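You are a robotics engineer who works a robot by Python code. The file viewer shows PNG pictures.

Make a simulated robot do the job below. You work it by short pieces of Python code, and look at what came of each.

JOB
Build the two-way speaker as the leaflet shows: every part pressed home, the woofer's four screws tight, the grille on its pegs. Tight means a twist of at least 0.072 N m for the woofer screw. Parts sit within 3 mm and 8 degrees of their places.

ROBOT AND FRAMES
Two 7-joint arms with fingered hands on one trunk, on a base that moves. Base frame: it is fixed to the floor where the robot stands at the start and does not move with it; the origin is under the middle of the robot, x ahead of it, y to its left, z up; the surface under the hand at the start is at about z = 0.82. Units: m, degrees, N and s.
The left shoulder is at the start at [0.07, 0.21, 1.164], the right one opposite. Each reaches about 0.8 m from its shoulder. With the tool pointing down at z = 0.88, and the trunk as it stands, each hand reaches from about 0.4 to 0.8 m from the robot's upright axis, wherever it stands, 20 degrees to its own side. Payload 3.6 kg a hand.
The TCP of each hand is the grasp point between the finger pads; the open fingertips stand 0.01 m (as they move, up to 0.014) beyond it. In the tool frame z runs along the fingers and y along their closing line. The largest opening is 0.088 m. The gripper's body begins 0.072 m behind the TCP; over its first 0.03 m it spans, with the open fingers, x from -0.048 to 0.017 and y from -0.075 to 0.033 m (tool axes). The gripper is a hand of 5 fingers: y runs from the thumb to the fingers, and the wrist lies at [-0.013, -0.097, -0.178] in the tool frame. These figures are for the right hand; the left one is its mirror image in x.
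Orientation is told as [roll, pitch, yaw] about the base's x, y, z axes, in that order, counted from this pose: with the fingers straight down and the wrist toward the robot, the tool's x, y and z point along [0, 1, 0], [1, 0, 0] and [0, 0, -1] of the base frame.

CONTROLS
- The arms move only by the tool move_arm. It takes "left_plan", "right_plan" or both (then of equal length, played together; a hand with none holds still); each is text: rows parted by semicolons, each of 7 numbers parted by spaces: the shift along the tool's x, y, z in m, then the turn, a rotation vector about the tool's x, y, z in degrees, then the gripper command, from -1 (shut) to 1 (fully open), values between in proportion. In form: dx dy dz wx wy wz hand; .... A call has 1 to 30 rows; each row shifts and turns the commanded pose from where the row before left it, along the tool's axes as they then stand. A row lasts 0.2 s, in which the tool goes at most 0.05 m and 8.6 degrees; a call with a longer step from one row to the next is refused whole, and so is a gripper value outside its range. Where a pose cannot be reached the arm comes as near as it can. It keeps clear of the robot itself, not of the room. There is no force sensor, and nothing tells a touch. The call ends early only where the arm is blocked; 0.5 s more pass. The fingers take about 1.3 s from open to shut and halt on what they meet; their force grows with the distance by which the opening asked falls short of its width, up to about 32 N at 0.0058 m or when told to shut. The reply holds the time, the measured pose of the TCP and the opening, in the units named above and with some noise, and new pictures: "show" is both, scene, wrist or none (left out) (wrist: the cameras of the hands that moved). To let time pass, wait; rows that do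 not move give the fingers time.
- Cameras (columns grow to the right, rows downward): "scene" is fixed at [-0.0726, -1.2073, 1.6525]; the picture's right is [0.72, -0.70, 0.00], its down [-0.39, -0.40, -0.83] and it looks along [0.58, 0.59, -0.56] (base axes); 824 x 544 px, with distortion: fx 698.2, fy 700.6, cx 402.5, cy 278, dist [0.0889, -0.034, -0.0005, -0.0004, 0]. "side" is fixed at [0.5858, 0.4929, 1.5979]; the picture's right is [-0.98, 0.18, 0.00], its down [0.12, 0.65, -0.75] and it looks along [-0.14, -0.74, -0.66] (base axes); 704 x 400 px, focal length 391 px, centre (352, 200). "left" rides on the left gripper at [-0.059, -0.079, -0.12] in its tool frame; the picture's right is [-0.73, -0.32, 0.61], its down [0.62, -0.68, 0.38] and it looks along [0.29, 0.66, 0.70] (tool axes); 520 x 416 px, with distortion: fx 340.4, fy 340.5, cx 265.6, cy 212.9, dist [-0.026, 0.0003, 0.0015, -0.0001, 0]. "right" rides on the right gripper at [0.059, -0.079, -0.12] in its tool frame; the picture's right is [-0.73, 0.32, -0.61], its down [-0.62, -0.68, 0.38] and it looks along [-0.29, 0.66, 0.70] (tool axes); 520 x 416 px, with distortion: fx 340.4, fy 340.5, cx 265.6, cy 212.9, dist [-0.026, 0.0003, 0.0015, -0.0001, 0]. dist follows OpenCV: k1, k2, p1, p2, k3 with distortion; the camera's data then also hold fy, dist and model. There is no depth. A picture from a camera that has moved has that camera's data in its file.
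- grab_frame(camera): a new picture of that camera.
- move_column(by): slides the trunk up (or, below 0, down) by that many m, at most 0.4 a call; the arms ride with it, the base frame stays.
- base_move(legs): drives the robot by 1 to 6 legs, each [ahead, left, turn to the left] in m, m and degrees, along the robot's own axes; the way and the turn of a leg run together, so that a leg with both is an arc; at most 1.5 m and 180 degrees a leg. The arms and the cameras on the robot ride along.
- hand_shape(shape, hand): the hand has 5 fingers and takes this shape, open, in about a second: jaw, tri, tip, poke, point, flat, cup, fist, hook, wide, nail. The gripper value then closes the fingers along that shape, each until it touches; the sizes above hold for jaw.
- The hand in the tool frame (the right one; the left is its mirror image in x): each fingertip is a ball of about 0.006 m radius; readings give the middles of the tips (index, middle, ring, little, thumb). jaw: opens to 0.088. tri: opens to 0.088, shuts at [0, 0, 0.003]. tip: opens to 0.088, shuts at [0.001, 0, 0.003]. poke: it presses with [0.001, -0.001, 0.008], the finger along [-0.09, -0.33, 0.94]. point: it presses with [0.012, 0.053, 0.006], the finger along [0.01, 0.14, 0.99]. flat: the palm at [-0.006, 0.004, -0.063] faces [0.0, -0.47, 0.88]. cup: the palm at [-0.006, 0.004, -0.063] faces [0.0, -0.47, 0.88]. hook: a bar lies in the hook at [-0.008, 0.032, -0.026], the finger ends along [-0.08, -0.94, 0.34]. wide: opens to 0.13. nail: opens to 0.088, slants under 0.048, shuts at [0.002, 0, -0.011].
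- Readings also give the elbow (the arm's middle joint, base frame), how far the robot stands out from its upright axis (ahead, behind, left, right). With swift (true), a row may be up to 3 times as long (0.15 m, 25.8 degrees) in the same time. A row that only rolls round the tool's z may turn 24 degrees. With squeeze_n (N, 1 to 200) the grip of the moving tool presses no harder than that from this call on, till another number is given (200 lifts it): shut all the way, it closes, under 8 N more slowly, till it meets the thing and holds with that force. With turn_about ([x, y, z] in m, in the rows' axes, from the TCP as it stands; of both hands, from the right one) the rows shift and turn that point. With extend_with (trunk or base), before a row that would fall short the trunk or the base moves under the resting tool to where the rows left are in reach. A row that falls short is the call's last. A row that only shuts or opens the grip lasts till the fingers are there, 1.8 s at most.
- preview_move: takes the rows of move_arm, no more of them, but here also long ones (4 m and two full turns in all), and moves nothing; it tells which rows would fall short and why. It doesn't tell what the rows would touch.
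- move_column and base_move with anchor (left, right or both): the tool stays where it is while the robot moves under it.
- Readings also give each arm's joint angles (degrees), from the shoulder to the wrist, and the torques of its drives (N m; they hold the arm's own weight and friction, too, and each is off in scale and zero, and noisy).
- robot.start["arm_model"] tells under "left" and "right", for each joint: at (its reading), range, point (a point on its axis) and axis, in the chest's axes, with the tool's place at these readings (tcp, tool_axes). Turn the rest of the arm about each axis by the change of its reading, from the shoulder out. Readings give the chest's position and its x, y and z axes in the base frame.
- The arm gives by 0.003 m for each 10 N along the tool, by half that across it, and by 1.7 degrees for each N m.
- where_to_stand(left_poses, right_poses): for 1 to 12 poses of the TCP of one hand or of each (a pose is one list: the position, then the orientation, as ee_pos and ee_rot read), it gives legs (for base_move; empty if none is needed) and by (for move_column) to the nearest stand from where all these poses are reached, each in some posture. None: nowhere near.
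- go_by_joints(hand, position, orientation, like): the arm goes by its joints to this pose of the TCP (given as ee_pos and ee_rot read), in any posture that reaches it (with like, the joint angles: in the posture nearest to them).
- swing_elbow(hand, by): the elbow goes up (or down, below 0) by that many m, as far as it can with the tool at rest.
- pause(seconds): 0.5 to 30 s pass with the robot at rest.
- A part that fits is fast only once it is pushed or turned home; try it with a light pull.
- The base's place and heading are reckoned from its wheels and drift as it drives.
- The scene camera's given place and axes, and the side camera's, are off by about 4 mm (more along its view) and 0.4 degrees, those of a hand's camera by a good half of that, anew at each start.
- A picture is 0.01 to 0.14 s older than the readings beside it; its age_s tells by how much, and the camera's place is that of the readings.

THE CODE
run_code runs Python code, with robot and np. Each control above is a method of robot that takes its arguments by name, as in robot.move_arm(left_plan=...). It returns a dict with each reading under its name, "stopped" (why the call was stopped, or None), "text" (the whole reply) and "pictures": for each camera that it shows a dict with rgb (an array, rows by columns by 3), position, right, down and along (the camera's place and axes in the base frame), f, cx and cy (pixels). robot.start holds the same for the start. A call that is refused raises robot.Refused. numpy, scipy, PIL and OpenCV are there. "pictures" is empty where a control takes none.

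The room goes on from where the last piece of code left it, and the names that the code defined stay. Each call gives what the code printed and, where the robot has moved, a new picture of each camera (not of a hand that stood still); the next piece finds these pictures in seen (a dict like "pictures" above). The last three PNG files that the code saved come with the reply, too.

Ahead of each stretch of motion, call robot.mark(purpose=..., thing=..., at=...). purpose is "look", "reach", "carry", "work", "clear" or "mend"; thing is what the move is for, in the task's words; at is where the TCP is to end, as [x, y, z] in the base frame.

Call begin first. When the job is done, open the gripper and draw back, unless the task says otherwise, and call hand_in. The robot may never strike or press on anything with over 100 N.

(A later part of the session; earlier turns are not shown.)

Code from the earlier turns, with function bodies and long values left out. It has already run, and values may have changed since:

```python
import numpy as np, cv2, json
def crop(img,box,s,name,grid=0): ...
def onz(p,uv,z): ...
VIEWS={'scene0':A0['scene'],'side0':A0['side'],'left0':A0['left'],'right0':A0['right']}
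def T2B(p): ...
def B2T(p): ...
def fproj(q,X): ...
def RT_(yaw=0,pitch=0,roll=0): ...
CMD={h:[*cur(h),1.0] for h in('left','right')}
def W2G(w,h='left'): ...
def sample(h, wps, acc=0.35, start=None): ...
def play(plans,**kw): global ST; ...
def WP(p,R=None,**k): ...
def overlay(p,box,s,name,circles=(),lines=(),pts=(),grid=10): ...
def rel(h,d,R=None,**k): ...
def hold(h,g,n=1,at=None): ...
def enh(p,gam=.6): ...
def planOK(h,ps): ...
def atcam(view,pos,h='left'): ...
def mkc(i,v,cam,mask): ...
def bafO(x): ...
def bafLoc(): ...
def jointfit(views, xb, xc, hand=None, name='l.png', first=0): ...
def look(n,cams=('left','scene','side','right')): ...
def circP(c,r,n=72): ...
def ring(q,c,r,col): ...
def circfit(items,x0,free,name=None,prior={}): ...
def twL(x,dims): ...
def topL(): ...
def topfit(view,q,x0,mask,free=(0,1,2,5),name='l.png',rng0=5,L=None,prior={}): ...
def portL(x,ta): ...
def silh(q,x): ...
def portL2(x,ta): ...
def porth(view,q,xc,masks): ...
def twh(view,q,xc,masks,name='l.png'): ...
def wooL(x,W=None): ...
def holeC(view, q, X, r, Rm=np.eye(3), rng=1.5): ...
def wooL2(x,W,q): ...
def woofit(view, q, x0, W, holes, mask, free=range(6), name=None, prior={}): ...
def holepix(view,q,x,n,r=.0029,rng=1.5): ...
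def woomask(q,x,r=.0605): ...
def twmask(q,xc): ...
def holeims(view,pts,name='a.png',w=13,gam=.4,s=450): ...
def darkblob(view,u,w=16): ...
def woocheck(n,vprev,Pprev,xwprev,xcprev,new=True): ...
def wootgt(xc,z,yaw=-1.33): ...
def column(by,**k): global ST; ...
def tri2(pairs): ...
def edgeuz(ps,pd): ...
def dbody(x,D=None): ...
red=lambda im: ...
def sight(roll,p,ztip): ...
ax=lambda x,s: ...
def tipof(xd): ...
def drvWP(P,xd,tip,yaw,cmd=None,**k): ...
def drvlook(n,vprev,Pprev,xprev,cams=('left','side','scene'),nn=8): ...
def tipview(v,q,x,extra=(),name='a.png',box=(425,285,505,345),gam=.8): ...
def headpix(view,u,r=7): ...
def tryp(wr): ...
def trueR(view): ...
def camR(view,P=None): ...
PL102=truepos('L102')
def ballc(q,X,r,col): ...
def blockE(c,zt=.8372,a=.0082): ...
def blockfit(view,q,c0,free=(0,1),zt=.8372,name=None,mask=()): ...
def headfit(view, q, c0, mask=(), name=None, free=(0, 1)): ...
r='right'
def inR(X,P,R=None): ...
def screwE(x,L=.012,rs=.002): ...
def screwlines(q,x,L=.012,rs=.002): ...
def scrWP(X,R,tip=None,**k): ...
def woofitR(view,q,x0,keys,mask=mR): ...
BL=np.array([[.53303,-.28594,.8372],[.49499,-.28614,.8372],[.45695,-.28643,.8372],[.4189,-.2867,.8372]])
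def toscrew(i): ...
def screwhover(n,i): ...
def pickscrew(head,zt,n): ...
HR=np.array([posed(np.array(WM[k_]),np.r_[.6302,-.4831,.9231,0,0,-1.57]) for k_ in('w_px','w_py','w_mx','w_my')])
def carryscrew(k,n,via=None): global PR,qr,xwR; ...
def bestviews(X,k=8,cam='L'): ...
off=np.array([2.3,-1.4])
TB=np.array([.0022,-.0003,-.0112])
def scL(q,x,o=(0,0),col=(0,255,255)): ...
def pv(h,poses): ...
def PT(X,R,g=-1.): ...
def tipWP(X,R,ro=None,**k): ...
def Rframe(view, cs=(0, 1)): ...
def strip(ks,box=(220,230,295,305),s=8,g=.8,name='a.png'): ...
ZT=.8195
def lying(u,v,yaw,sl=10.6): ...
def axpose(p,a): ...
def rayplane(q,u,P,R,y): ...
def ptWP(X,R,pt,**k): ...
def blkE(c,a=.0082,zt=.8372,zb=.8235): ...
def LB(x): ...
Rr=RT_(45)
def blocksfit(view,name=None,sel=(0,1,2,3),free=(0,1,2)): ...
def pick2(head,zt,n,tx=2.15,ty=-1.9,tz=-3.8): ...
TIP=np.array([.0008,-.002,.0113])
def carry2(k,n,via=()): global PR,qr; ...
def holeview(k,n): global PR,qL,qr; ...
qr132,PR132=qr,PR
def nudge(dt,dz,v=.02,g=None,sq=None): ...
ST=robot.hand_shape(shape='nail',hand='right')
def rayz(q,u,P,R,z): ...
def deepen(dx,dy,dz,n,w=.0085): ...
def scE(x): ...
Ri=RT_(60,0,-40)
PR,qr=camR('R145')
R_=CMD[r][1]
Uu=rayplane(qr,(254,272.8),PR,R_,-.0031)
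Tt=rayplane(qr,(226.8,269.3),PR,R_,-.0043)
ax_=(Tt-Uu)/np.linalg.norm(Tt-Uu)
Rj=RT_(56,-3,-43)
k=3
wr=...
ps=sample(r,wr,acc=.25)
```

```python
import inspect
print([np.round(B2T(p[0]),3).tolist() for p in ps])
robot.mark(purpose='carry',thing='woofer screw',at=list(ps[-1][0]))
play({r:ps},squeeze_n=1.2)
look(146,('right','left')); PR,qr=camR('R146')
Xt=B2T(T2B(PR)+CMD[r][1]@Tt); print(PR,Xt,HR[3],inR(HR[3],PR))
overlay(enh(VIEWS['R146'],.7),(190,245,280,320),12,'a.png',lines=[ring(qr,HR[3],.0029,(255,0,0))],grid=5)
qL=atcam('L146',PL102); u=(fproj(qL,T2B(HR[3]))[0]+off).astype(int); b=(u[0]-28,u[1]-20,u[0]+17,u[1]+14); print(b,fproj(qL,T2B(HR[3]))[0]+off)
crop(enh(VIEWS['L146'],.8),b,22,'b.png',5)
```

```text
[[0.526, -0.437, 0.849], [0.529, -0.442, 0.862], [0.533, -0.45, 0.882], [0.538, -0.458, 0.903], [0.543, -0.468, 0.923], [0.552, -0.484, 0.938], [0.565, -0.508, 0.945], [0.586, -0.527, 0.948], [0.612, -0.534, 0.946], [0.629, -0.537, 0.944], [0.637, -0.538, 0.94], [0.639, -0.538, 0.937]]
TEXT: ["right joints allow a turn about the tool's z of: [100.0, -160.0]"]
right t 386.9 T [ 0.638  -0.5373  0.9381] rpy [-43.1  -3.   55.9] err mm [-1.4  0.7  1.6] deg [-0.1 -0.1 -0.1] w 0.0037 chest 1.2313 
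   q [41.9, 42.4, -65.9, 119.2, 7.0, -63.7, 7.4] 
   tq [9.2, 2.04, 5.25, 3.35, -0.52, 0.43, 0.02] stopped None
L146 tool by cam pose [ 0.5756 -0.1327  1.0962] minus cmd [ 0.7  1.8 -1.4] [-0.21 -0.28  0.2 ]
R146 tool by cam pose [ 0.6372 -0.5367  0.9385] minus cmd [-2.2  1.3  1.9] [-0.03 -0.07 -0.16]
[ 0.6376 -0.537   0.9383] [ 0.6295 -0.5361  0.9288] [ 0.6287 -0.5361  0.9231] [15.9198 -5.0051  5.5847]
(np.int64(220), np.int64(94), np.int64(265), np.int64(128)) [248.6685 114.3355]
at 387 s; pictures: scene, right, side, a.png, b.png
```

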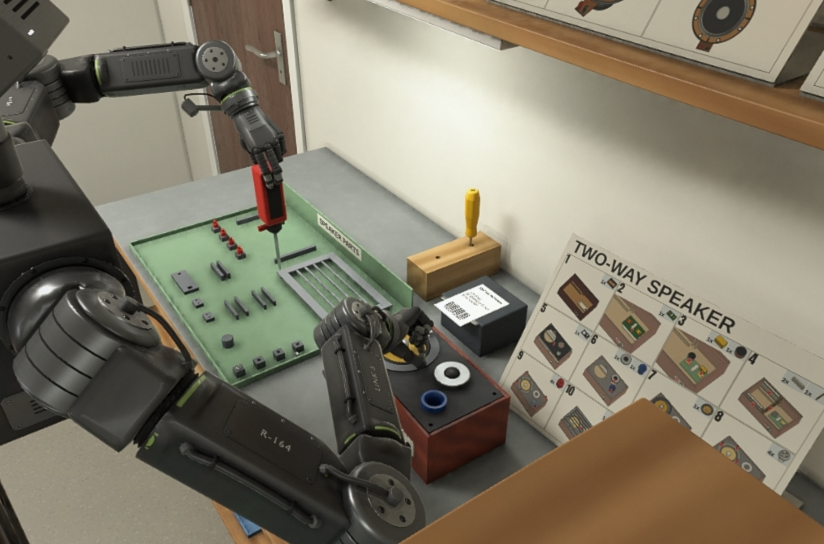

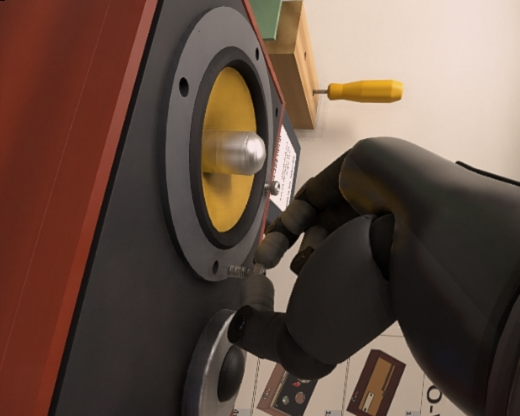

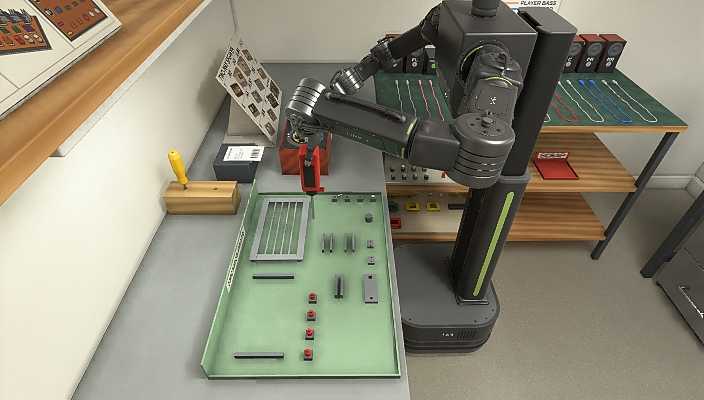

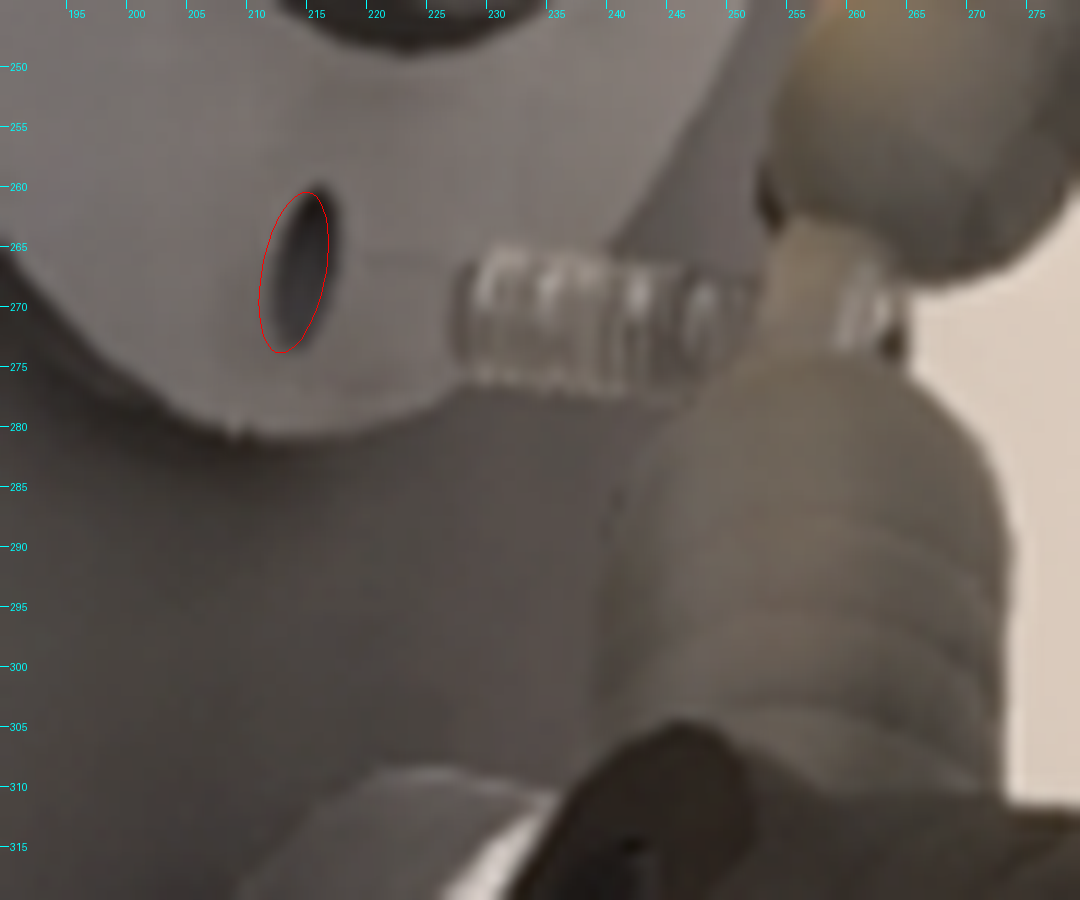

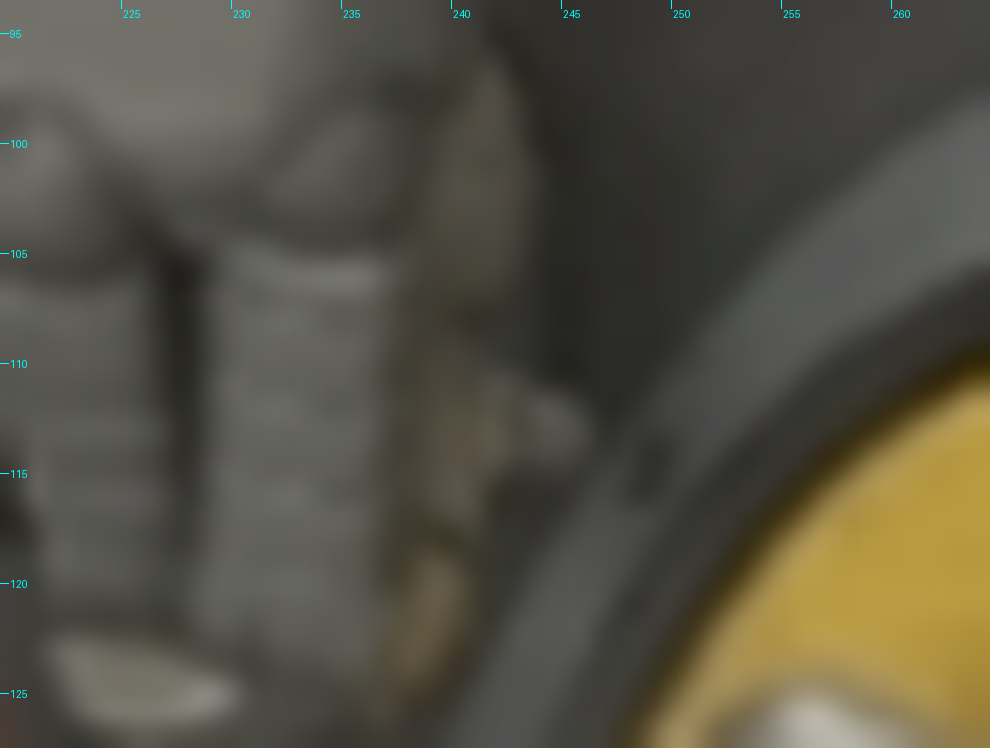

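```python
from scipy.optimize import least_squares
def reltri(obs,X0):
    # obs: list of (q, px of ref, px of target)
    def f(d): return np.concatenate([ (fproj(q,T2B(X0+d/1000))[0]-fproj(q,T2B(X0))[0])-(np.array(b)-np.array(a)) for q,a,b in obs])
    s=least_squares(f,np.zeros(3)); return s.x,s.fun
uh=darkblob('R146',fproj(qr,T2B(HR[3]))[0],w=10); print(uh)
for q in (qr,qL):
    J=np.array([(fproj(q,T2B(HR[3]+e*.001))[0]-fproj(q,T2B(HR[3]))[0]) for e in np.eye(3)]).T; print(J)
for tl in [(245.3,113.3),(245.6,113.6),(245,113.4)]:
    print(reltri([(qr,(214.7,267),(228.4,271)),(qL,(249,114.7),tl)],HR[3]))
print('axis',reltri([(qr,(228.4,271),(254,272.8))],HR[3]))
print(B2T(CMD[r][1]@(Tt-Uu)))
crop(enh(VIEWS['L146'],.55),(236,105,256,121),50,'b.png',1)
```

```text
[214.9434 266.8679]
[[ 0.896   0.4215  2.1059]
 [ 0.1296 -2.2985  0.3496]]
[[-0.3518  0.177  -0.4774]
 [ 0.4984  0.2939 -0.2709]]
(array([ 1.1156, -0.7438,  6.1761]), array([0.0502, 0.0323, 0.2123, 0.0599]))
(array([ 1.4325, -0.7323,  6.0159]), array([-0.0283, -0.0183, -0.1197, -0.0338]))
(array([ 1.41  , -0.7589,  6.0925]), array([0.1058, 0.0681, 0.4467, 0.1262]))
axis (array([ 4.3011,  1.0052, 10.2419]), array([0., 0.]))
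[-0.0004 -0.0004 -0.0122]
at 387 s; pictures: b.png
```

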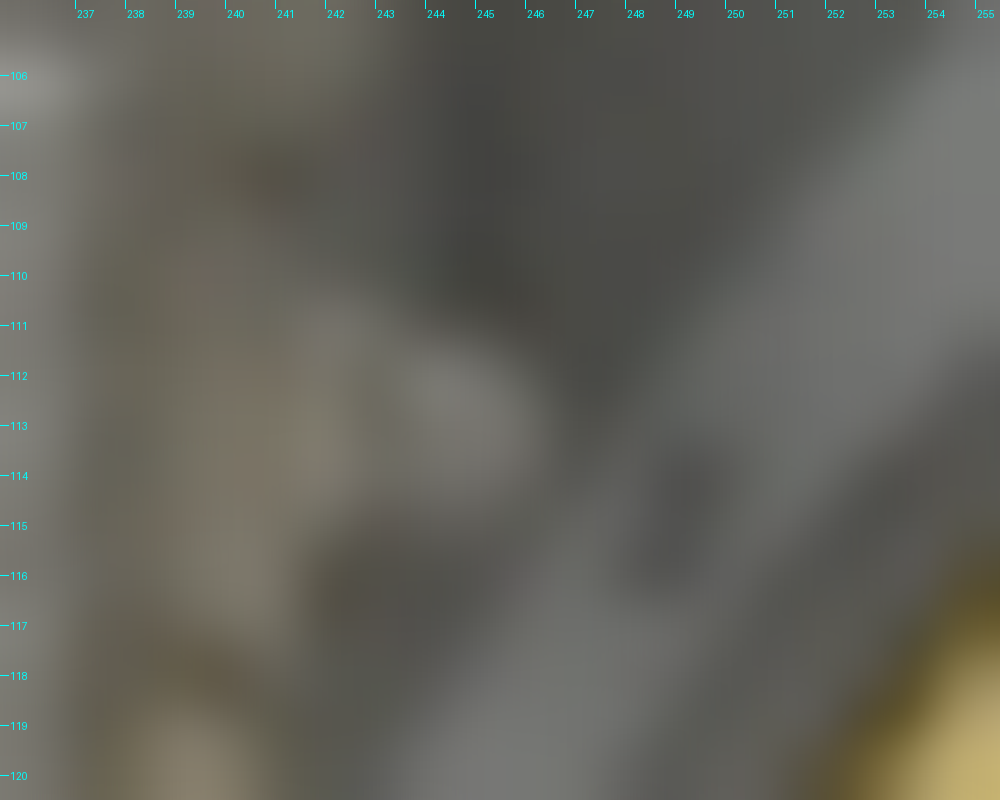

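```python
def nudgeT(d,sq=None,v=.02,g=None):
    d=np.array(d,float)/1000; k={} if sq is None else dict(squeeze_n=sq)
    ps=sample(r,[rel(r,d*[1,1,.4],v=v,b=.0008),rel(r,d,v=v)])
    if g is not None: ps+=hold(r,g,1,at=ps[-1])
    play({r:ps},**k)
def hview(k,n,boxR=(195,250,270,305)):
    global PR,qr,qL
    look(n,('right','left')); PR,qr=camR('R%d'%n); qL=atcam('L%d'%n,PL102)
    overlay(enh(VIEWS['R%d'%n],.7),boxR,14,'a.png',lines=[ring(qr,HR[k],.0029,(255,0,0))],grid=5)
    u=(fproj(qL,T2B(HR[k]))[0]+off).astype(int); b=(u[0]-13,u[1]-9,u[0]+8,u[1]+8)
    crop(enh(VIEWS['L%d'%n],.55),b,48,'b.png',1); print(PR,b)
nudgeT((-1.2,.75,-5))
hview(3,147)
```

```text
TEXT: ["right joints allow a turn about the tool's z of: [100.0, -160.0]"]
right t 387.6 T [ 0.6353 -0.5357  0.9325] rpy [-43.1  -2.9  55.9] err mm [-2.9  1.5  1. ] deg [-0.1 -0.  -0.1] w 0.0037 chest 1.2312 
   q [41.2, 42.2, -66.2, 118.9, 6.0, -63.3, 7.7] 
   tq [9.22, 2.59, 4.86, 3.36, -0.53, 0.4, 0.08] stopped None
L147 tool by cam pose [ 0.5756 -0.1327  1.0962] minus cmd [ 0.7  1.8 -1.4] [-0.21 -0.27  0.19]
R147 tool by cam pose [ 0.6353 -0.5362  0.9323] minus cmd [-2.9  1.   0.7] [-0.07 -0.08 -0.08]
[ 0.6353 -0.536   0.9324] (np.int64(235), np.int64(105), np.int64(256), np.int64(122))
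at 388 s; pictures: scene, right, side, a.png, b.png
```

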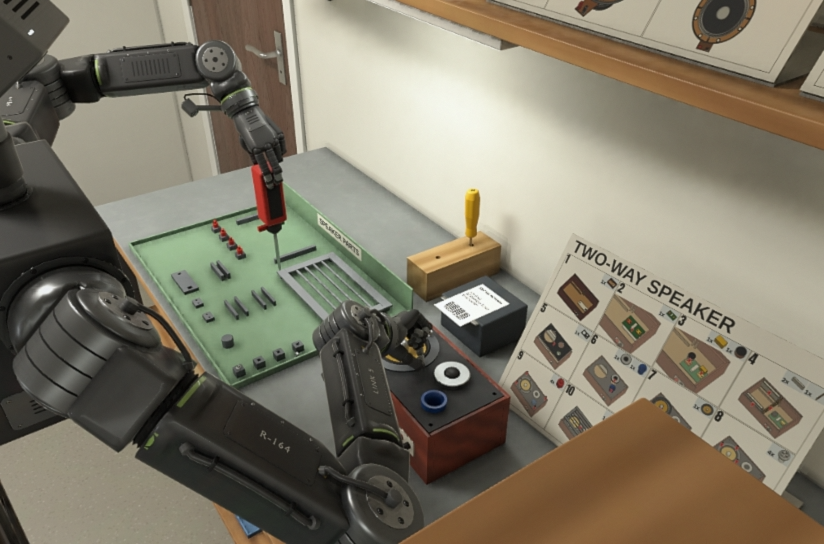

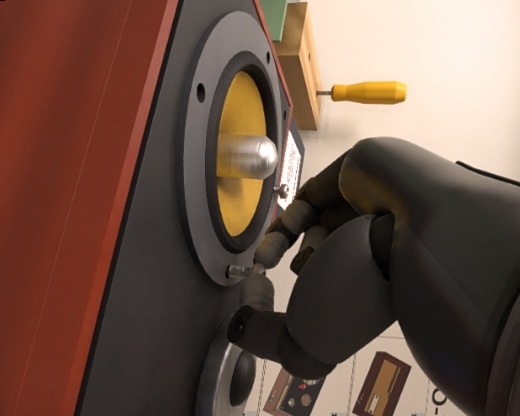

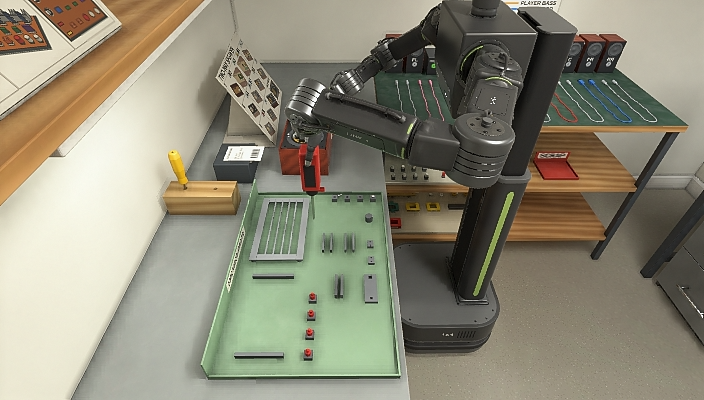

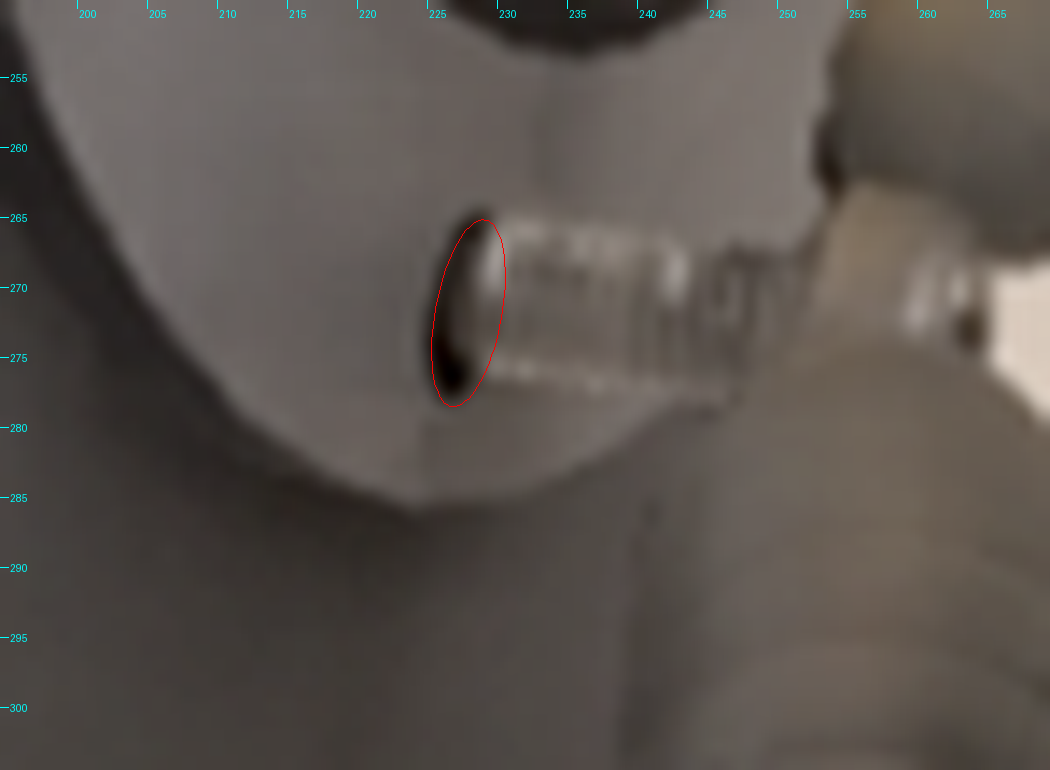

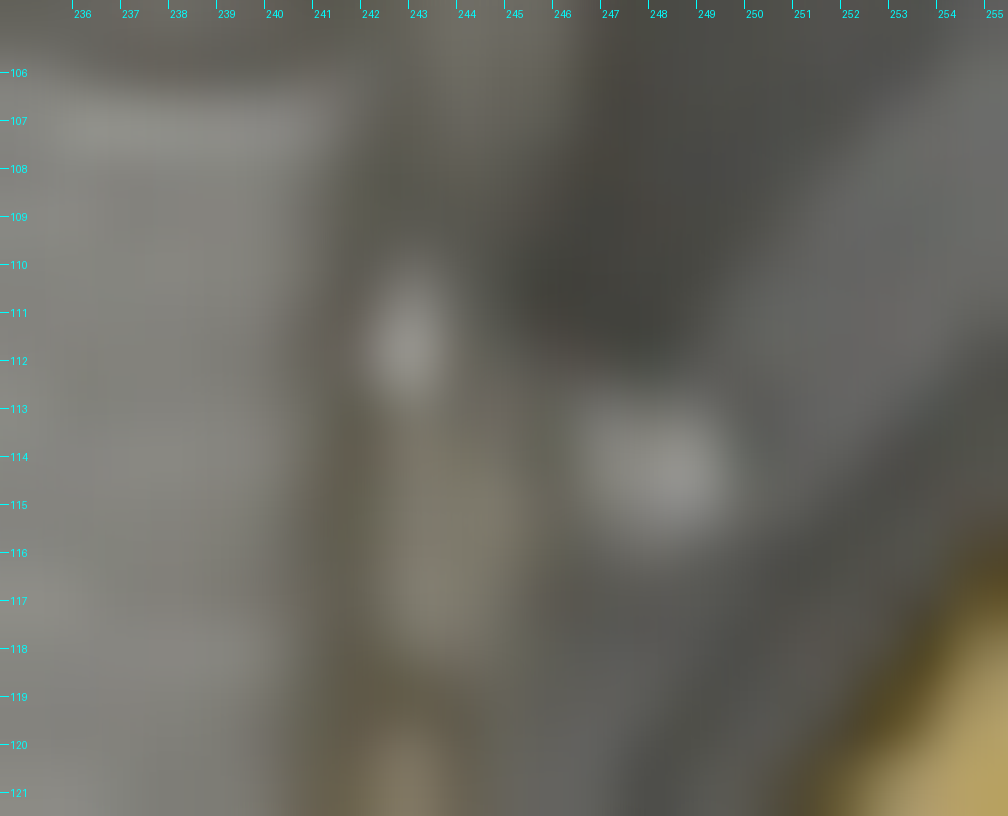

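```python
nudgeT((.5,-.2,-3))
hview(3,148)
```

```text
TEXT: ["right joints allow a turn about the tool's z of: [100.0, -160.0]"]
right t 388.3 T [ 0.6368 -0.5369  0.9297] rpy [-43.1  -2.9  55.9] err mm [-1.8  0.6  1.2] deg [-0.1 -0.  -0.1] w 0.0037 chest 1.2312 
   q [40.9, 42.1, -66.2, 118.5, 5.6, -62.8, 7.8] 
   tq [9.28, 1.95, 4.94, 3.18, -0.55, 0.36, 0.07] stopped None
L148 tool by cam pose [ 0.5756 -0.1328  1.0962] minus cmd [ 0.7  1.7 -1.4] [-0.21 -0.27  0.19]
R148 tool by cam pose [ 0.6362 -0.5358  0.9303] minus cmd [-2.5  1.6  1.7] [-0.16 -0.2  -0.12]
[ 0.6365 -0.5363  0.93  ] (np.int64(235), np.int64(105), np.int64(256), np.int64(122))
at 388 s; pictures: scene, side, a.png, b.png
```

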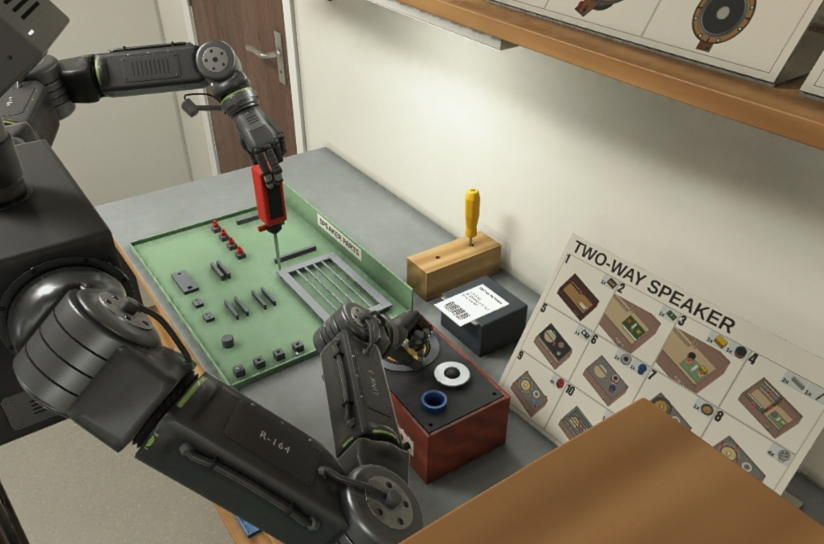

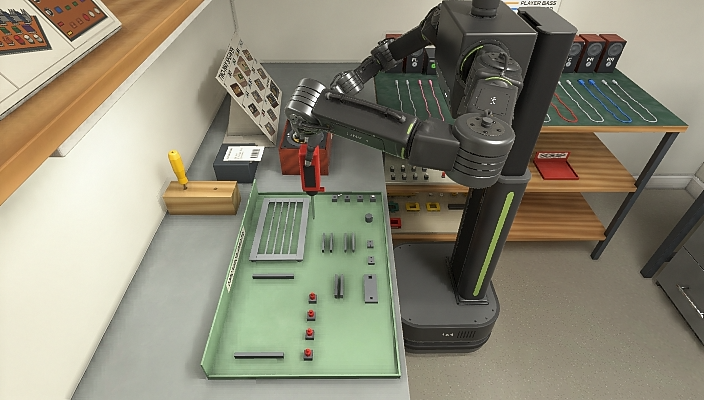

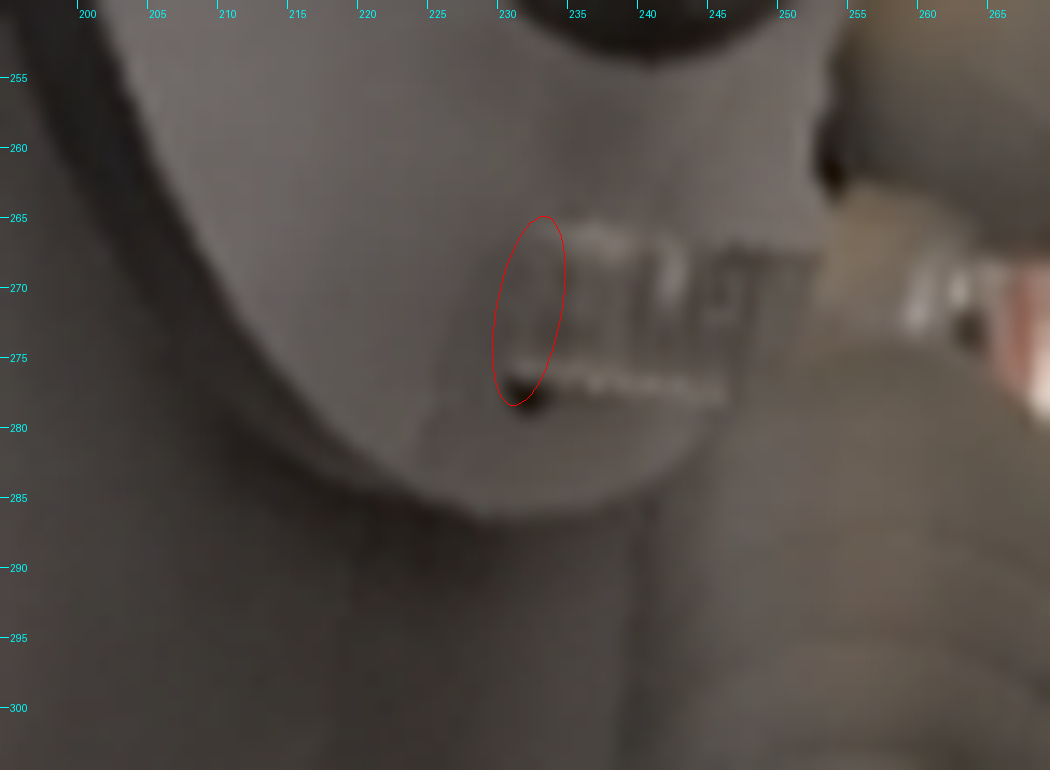

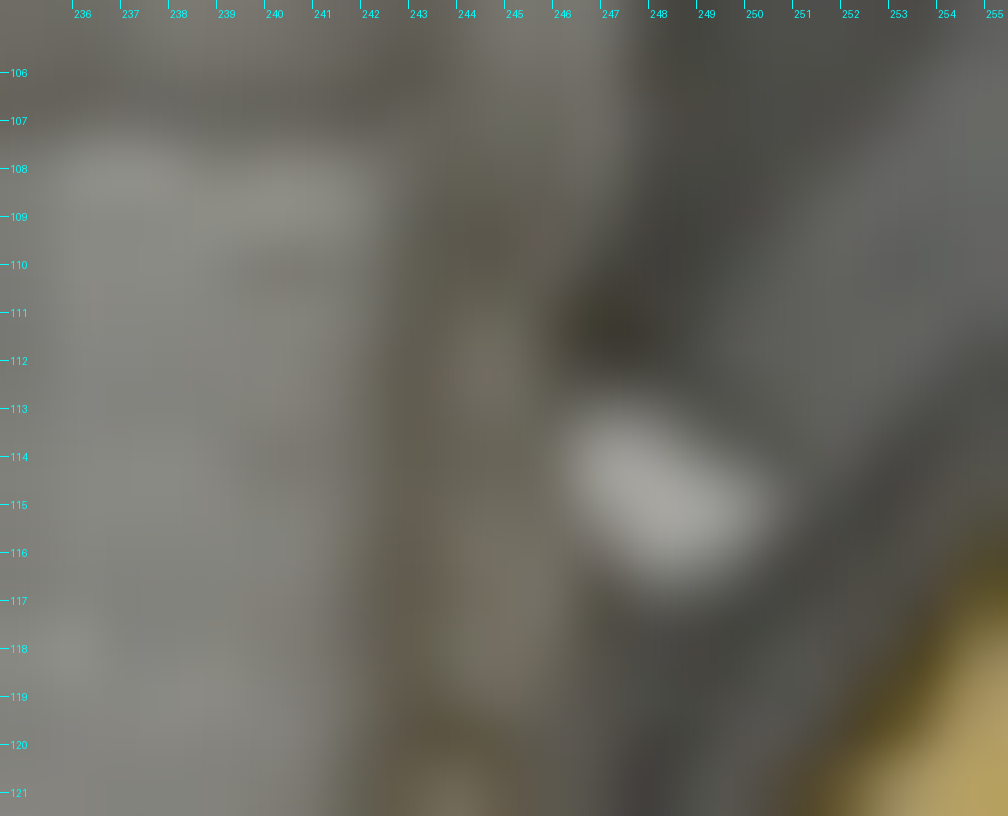

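```python
nudgeT((0,-.4,-3),g=W2G(.015,r))
hview(3,149); print(ST['right_fingertips'][0],ST['right_fingertips'][4])
```

```text
TEXT: ["right joints allow a turn about the tool's z of: [100.0, -160.0]"]
right t 389.8 T [ 0.6374 -0.5372  0.9272] rpy [-43.1  -2.9  55.9] err mm [-1.3  0.7  1.7] deg [-0.1 -0.  -0.1] w 0.0157 chest 1.2312 
   q [40.6, 42.2, -66.3, 118.2, 5.3, -62.4, 7.9] 
   tq [9.64, 2.28, 5.03, 3.58, -0.44, 0.31, 0.06] stopped None
L149 tool by cam pose [ 0.5755 -0.1329  1.0962] minus cmd [ 0.6  1.7 -1.4] [-0.21 -0.28  0.19]
R149 tool by cam pose [ 0.6365 -0.536   0.9269] minus cmd [-2.2  1.8  1.3] [-0.16 -0.14 -0.2 ]
[ 0.6369 -0.5366  0.927 ] (np.int64(235), np.int64(105), np.int64(256), np.int64(122))
[0.0022, 0.0137, -0.0097] [0.0017, -0.0155, -0.0124]
at 390 s; pictures: scene, right, side, a.png, b.png
```

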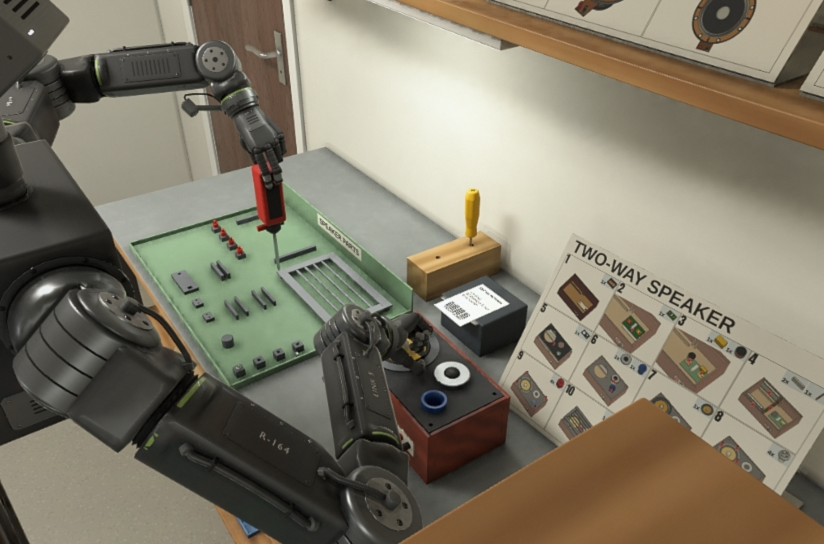

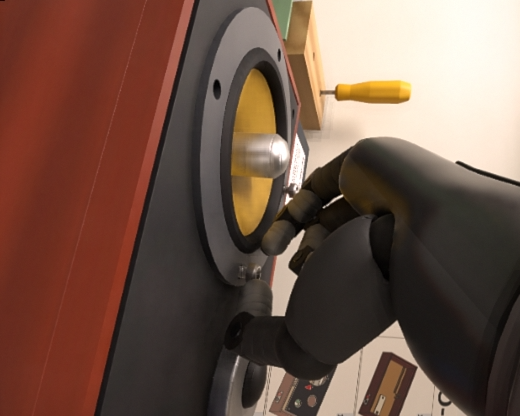

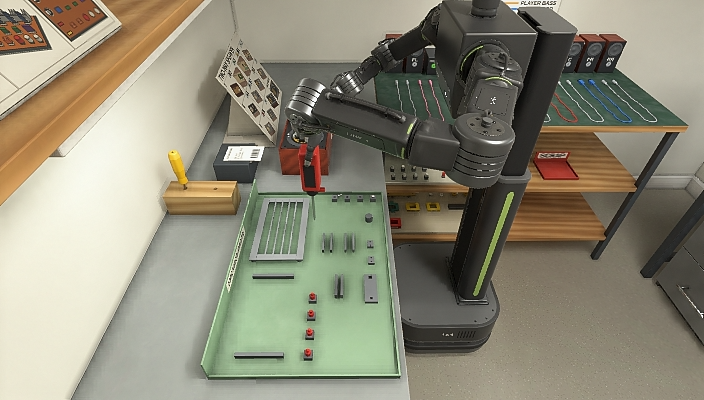

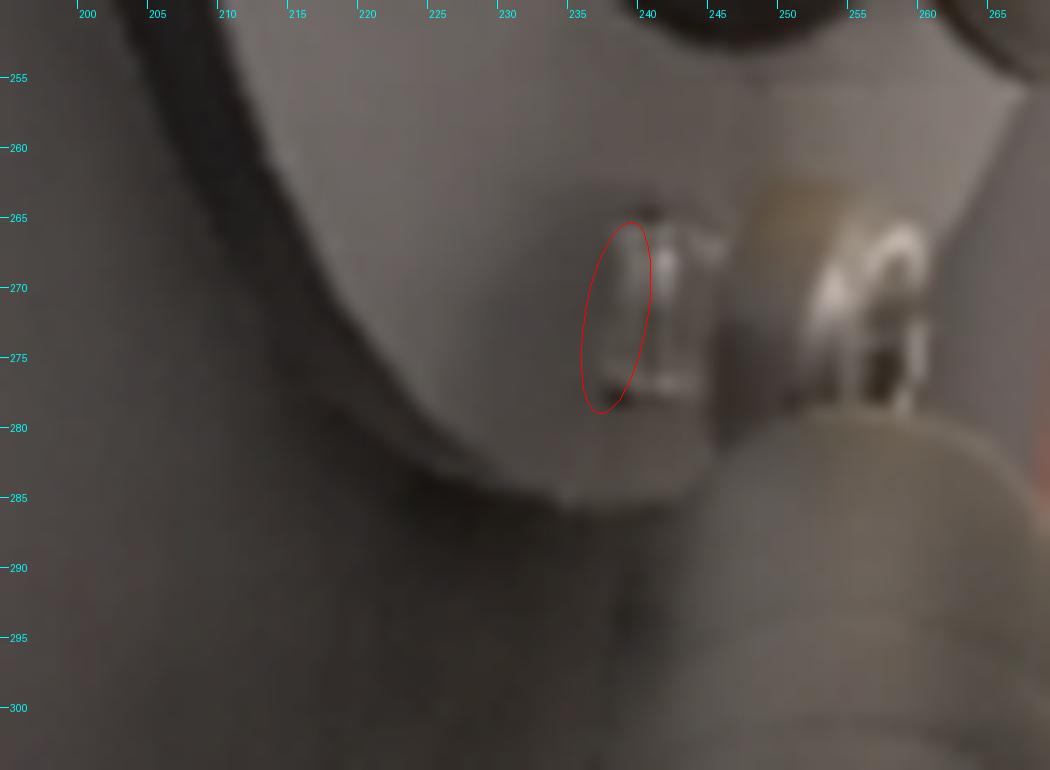

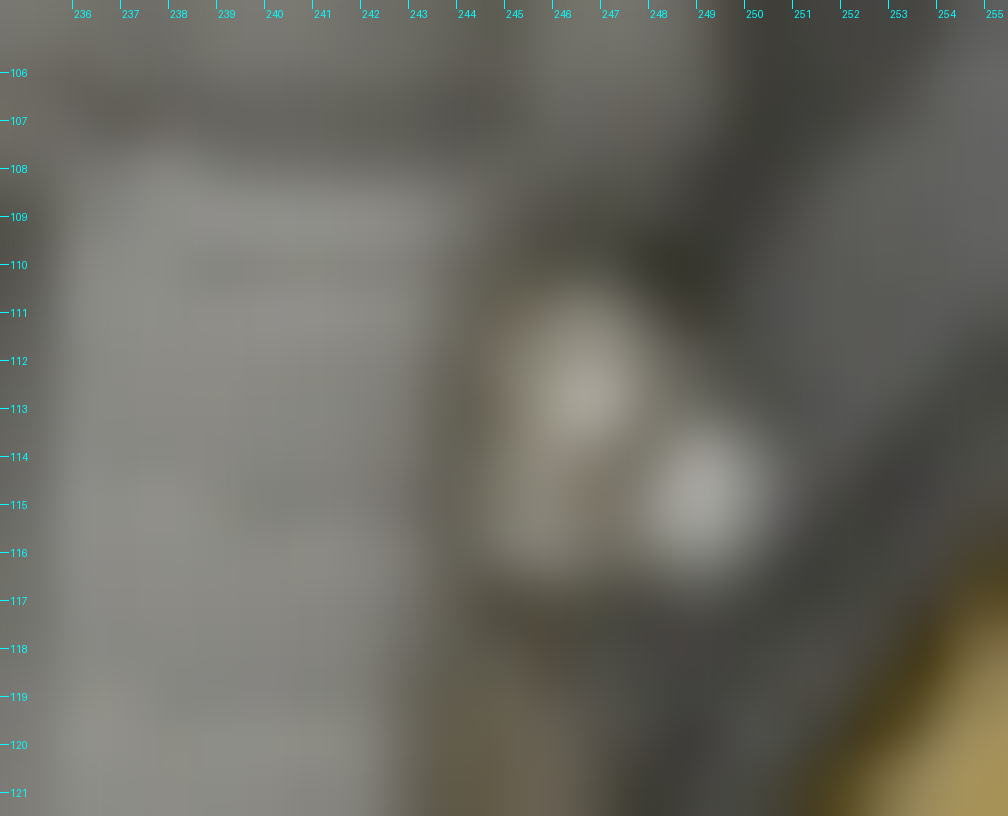

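```python
print(BL,TB,TIP,np.round(Rr,3))
for k in ['R132','R133','R134','R135','R136','R137','R138']:
    if k in VIEWS: print(k,[kk for kk in VIEWS[k].keys()] if k=='R132' else '')
crop(enh(VIEWS['L149'],.8),(150,0,520,416),3,'a.png',50)
```

```text
[[ 0.533  -0.2859  0.8372]
 [ 0.495  -0.2861  0.8372]
 [ 0.457  -0.2864  0.8372]
 [ 0.4189 -0.2867  0.8372]] [ 0.0022 -0.0003 -0.0112] [ 0.0008 -0.002   0.0113] [[-0.575  0.818  0.   ]
 [ 0.818  0.575  0.   ]
 [ 0.     0.    -1.   ]]
R132 ['position', 'right', 'down', 'along', 'f', 'cx', 'cy', 'fy', 'dist', 'model', 'age_s', 'rgb', 't', 'cam', 'stand', 'cmd', 'ee', 'tips', 'tool']
R133 
R134 
R136 
R137 
R138
at 390 s; pictures: a.png
```

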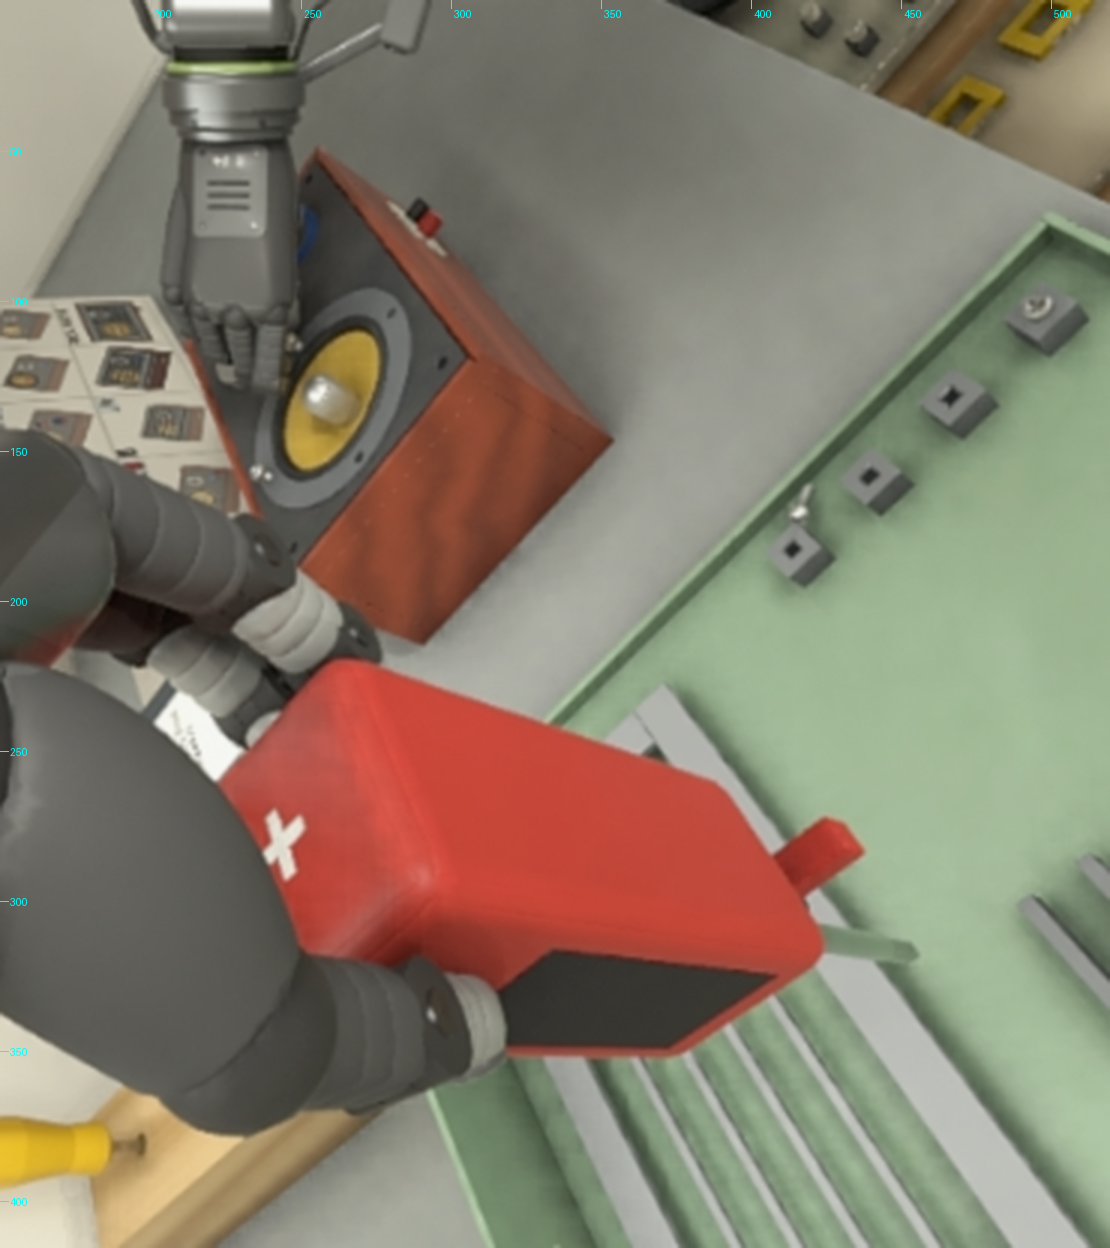

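```python
crop(enh(VIEWS['L149'],.8),(395,140,455,200),16,'a.png',5)
crop(enh(VIEWS['R132'],.8),(185,235,275,310),12,'b.png',5)
for k in ['R132','R133','R134','R136','R137','R138','R139','R140','R141','R142','R143','R144','R145']:
    if k in VIEWS: v=VIEWS[k]; print(k,np.round(B2T(v['cmd'][0]),4) if not isinstance(v['cmd'],dict) else v['cmd'].keys())
print(ZT)
```

```text
R132 [ 0.497 -0.325  0.885]
R133 [ 0.46   -0.2878  0.8489]
R134 [ 0.4583 -0.2857  0.844 ]
R136 [ 0.4611 -0.2872  0.8356]
R137 [ 0.4605 -0.2869  0.8501]
R138 [ 0.4553 -0.281   0.8441]
R139 [ 0.4565 -0.2819  0.8393]
R140 [ 0.4565 -0.2819  0.8408]
R141 [ 0.464  -0.288   0.8345]
R144 [ 0.4611 -0.2865  0.8394]
R145 [ 0.5251 -0.4351  0.8448]
0.8195
at 390 s; pictures: a.png, b.png
```

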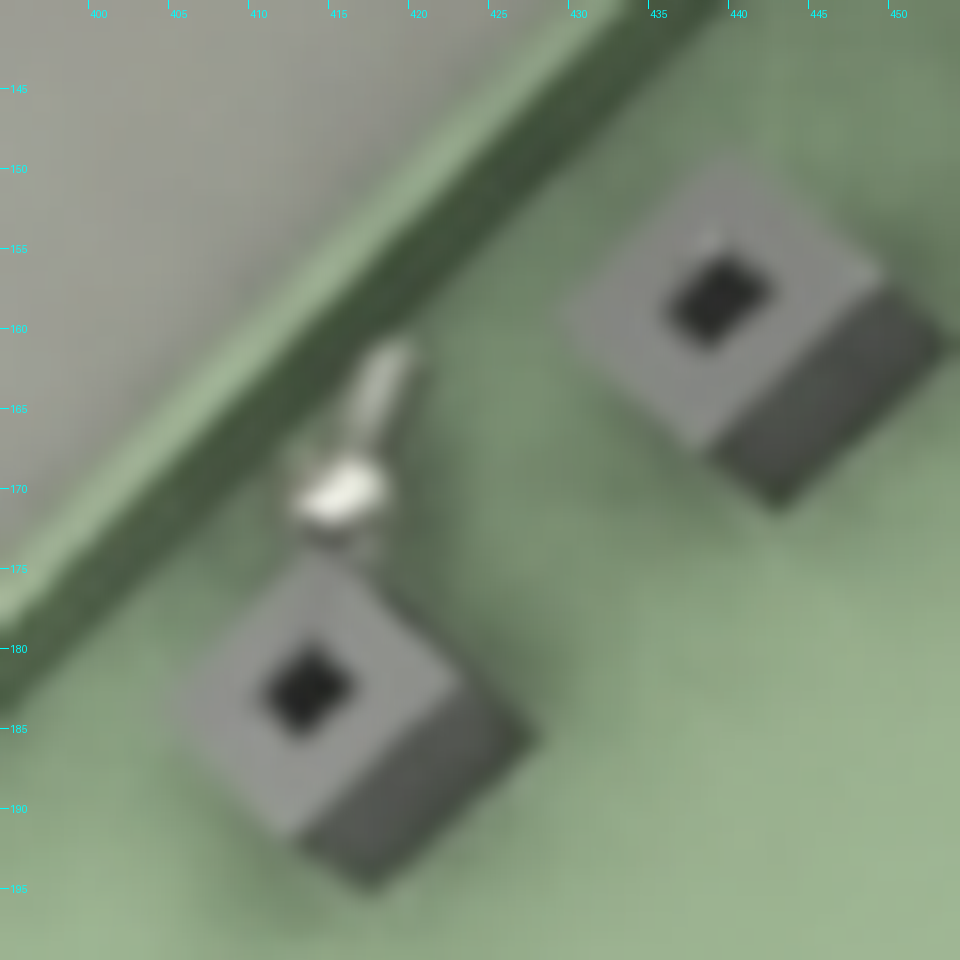

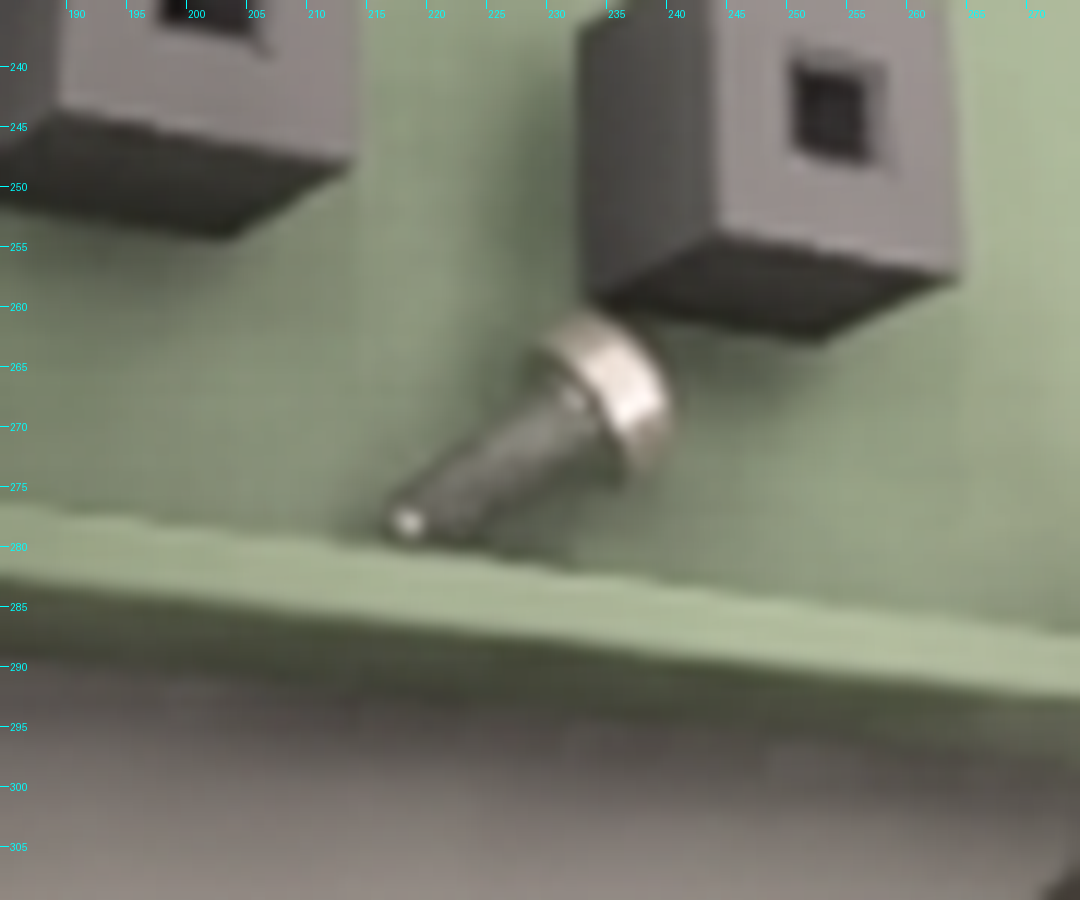

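```python
def lyingT(u,v,yaw,z0=.8235,sl=10.6):
    x=lying(u,v,yaw,sl); x[2]+=z0-ZT; return x
def fitlying(view,q,utip,uund,z0=.8235):
    a=B2T(onz(q,utip,z0+.0025)); b=B2T(onz(q,uund,z0+.0046)); d=a-b
    return b,a,np.degrees(np.arctan2(-d[0],d[1])),np.linalg.norm(d)
print(fitlying('R132',qr132,(219.3,277.5),(233,268.6)))
b_,a_,yw,_=fitlying('R132',qr132,(219.3,277.5),(233,268.6))
X2=lyingT(b_[0],b_[1],yw)
rim=[(fproj(qr132,T2B(np.array([[.48,v_,z_],[.56,v_,z_]]))),c) for v_,z_,c in[(-.311,.835,(255,0,0)),(-.316,.835,(255,0,0))]]
overlay(enh(VIEWS['R132'],.8),(185,235,275,310),12,'b.png',lines=scL(qr132,X2)+rim,grid=5)
up=[rel(r,[0,0,.03]),]
for yaw in (-70,-50,-30,120,140,160,180):
    R_=RT_(yaw,0,0)
    ps=sample(r,[rel(r,[0,0,.04]),WP([.515,-.33,.96],RT_((yaw+56)/2,0,0)),tipWP([.515,-.303,.90],R_),tipWP([.515,-.303,.83],R_)])
    print(yaw,len(ps),planOK(r,ps))
```

```text
(array([ 0.522 , -0.3018,  0.8281]), array([ 0.5131, -0.3081,  0.826 ]), np.float64(125.74414938797689), np.float64(0.011084898226085542))
24 rows right hand would fall short: row 18, 19, 20, 21 (row 18: joint 2, 6 at its end (1 is at the shoulder); short by 0.009 m and 7.0 degrees; no clear posture reaches the last pose from here; it does with the base 0.0 m ahead and 0.1 to the left; it does with the tool turned by [15.0, 3.0, 0.0] degrees about the base axes; with extend_with the robot looks for a place from which the rows are in reach)
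-70 24 False
22 rows right hand would fall short: row 18, 19 (row 18: joint 2, 6 at its end (1 is at the shoulder); short by 0.008 m and 5.0 degrees; no clear posture reaches the last pose from here; it does with the base 0.071 m ahead and 0.071 to the left; it does with the tool turned by [13.0, 8.0, 0.0] degrees about the base axes; with extend_with the robot looks for a place from which the rows are in reach)
-50 22 False
-30 20 True
120 17 True
140 20 True
160 22 True
24 rows right hand would fall short: row 22 (row 22: joint 2, 6 at its end (1 is at the shoulder); short by 0.034 m and 0.0 degrees; no clear posture reaches the last pose from here; it does with the base 0.1 m ahead and 0.0 to the left; it does with the tool turned by [9.0, -12.0, 0.0] degrees about the base axes; with extend_with the robot looks for a place from which the rows are in reach)
180 24 False
at 390 s; pictures: scene, side, b.png
```

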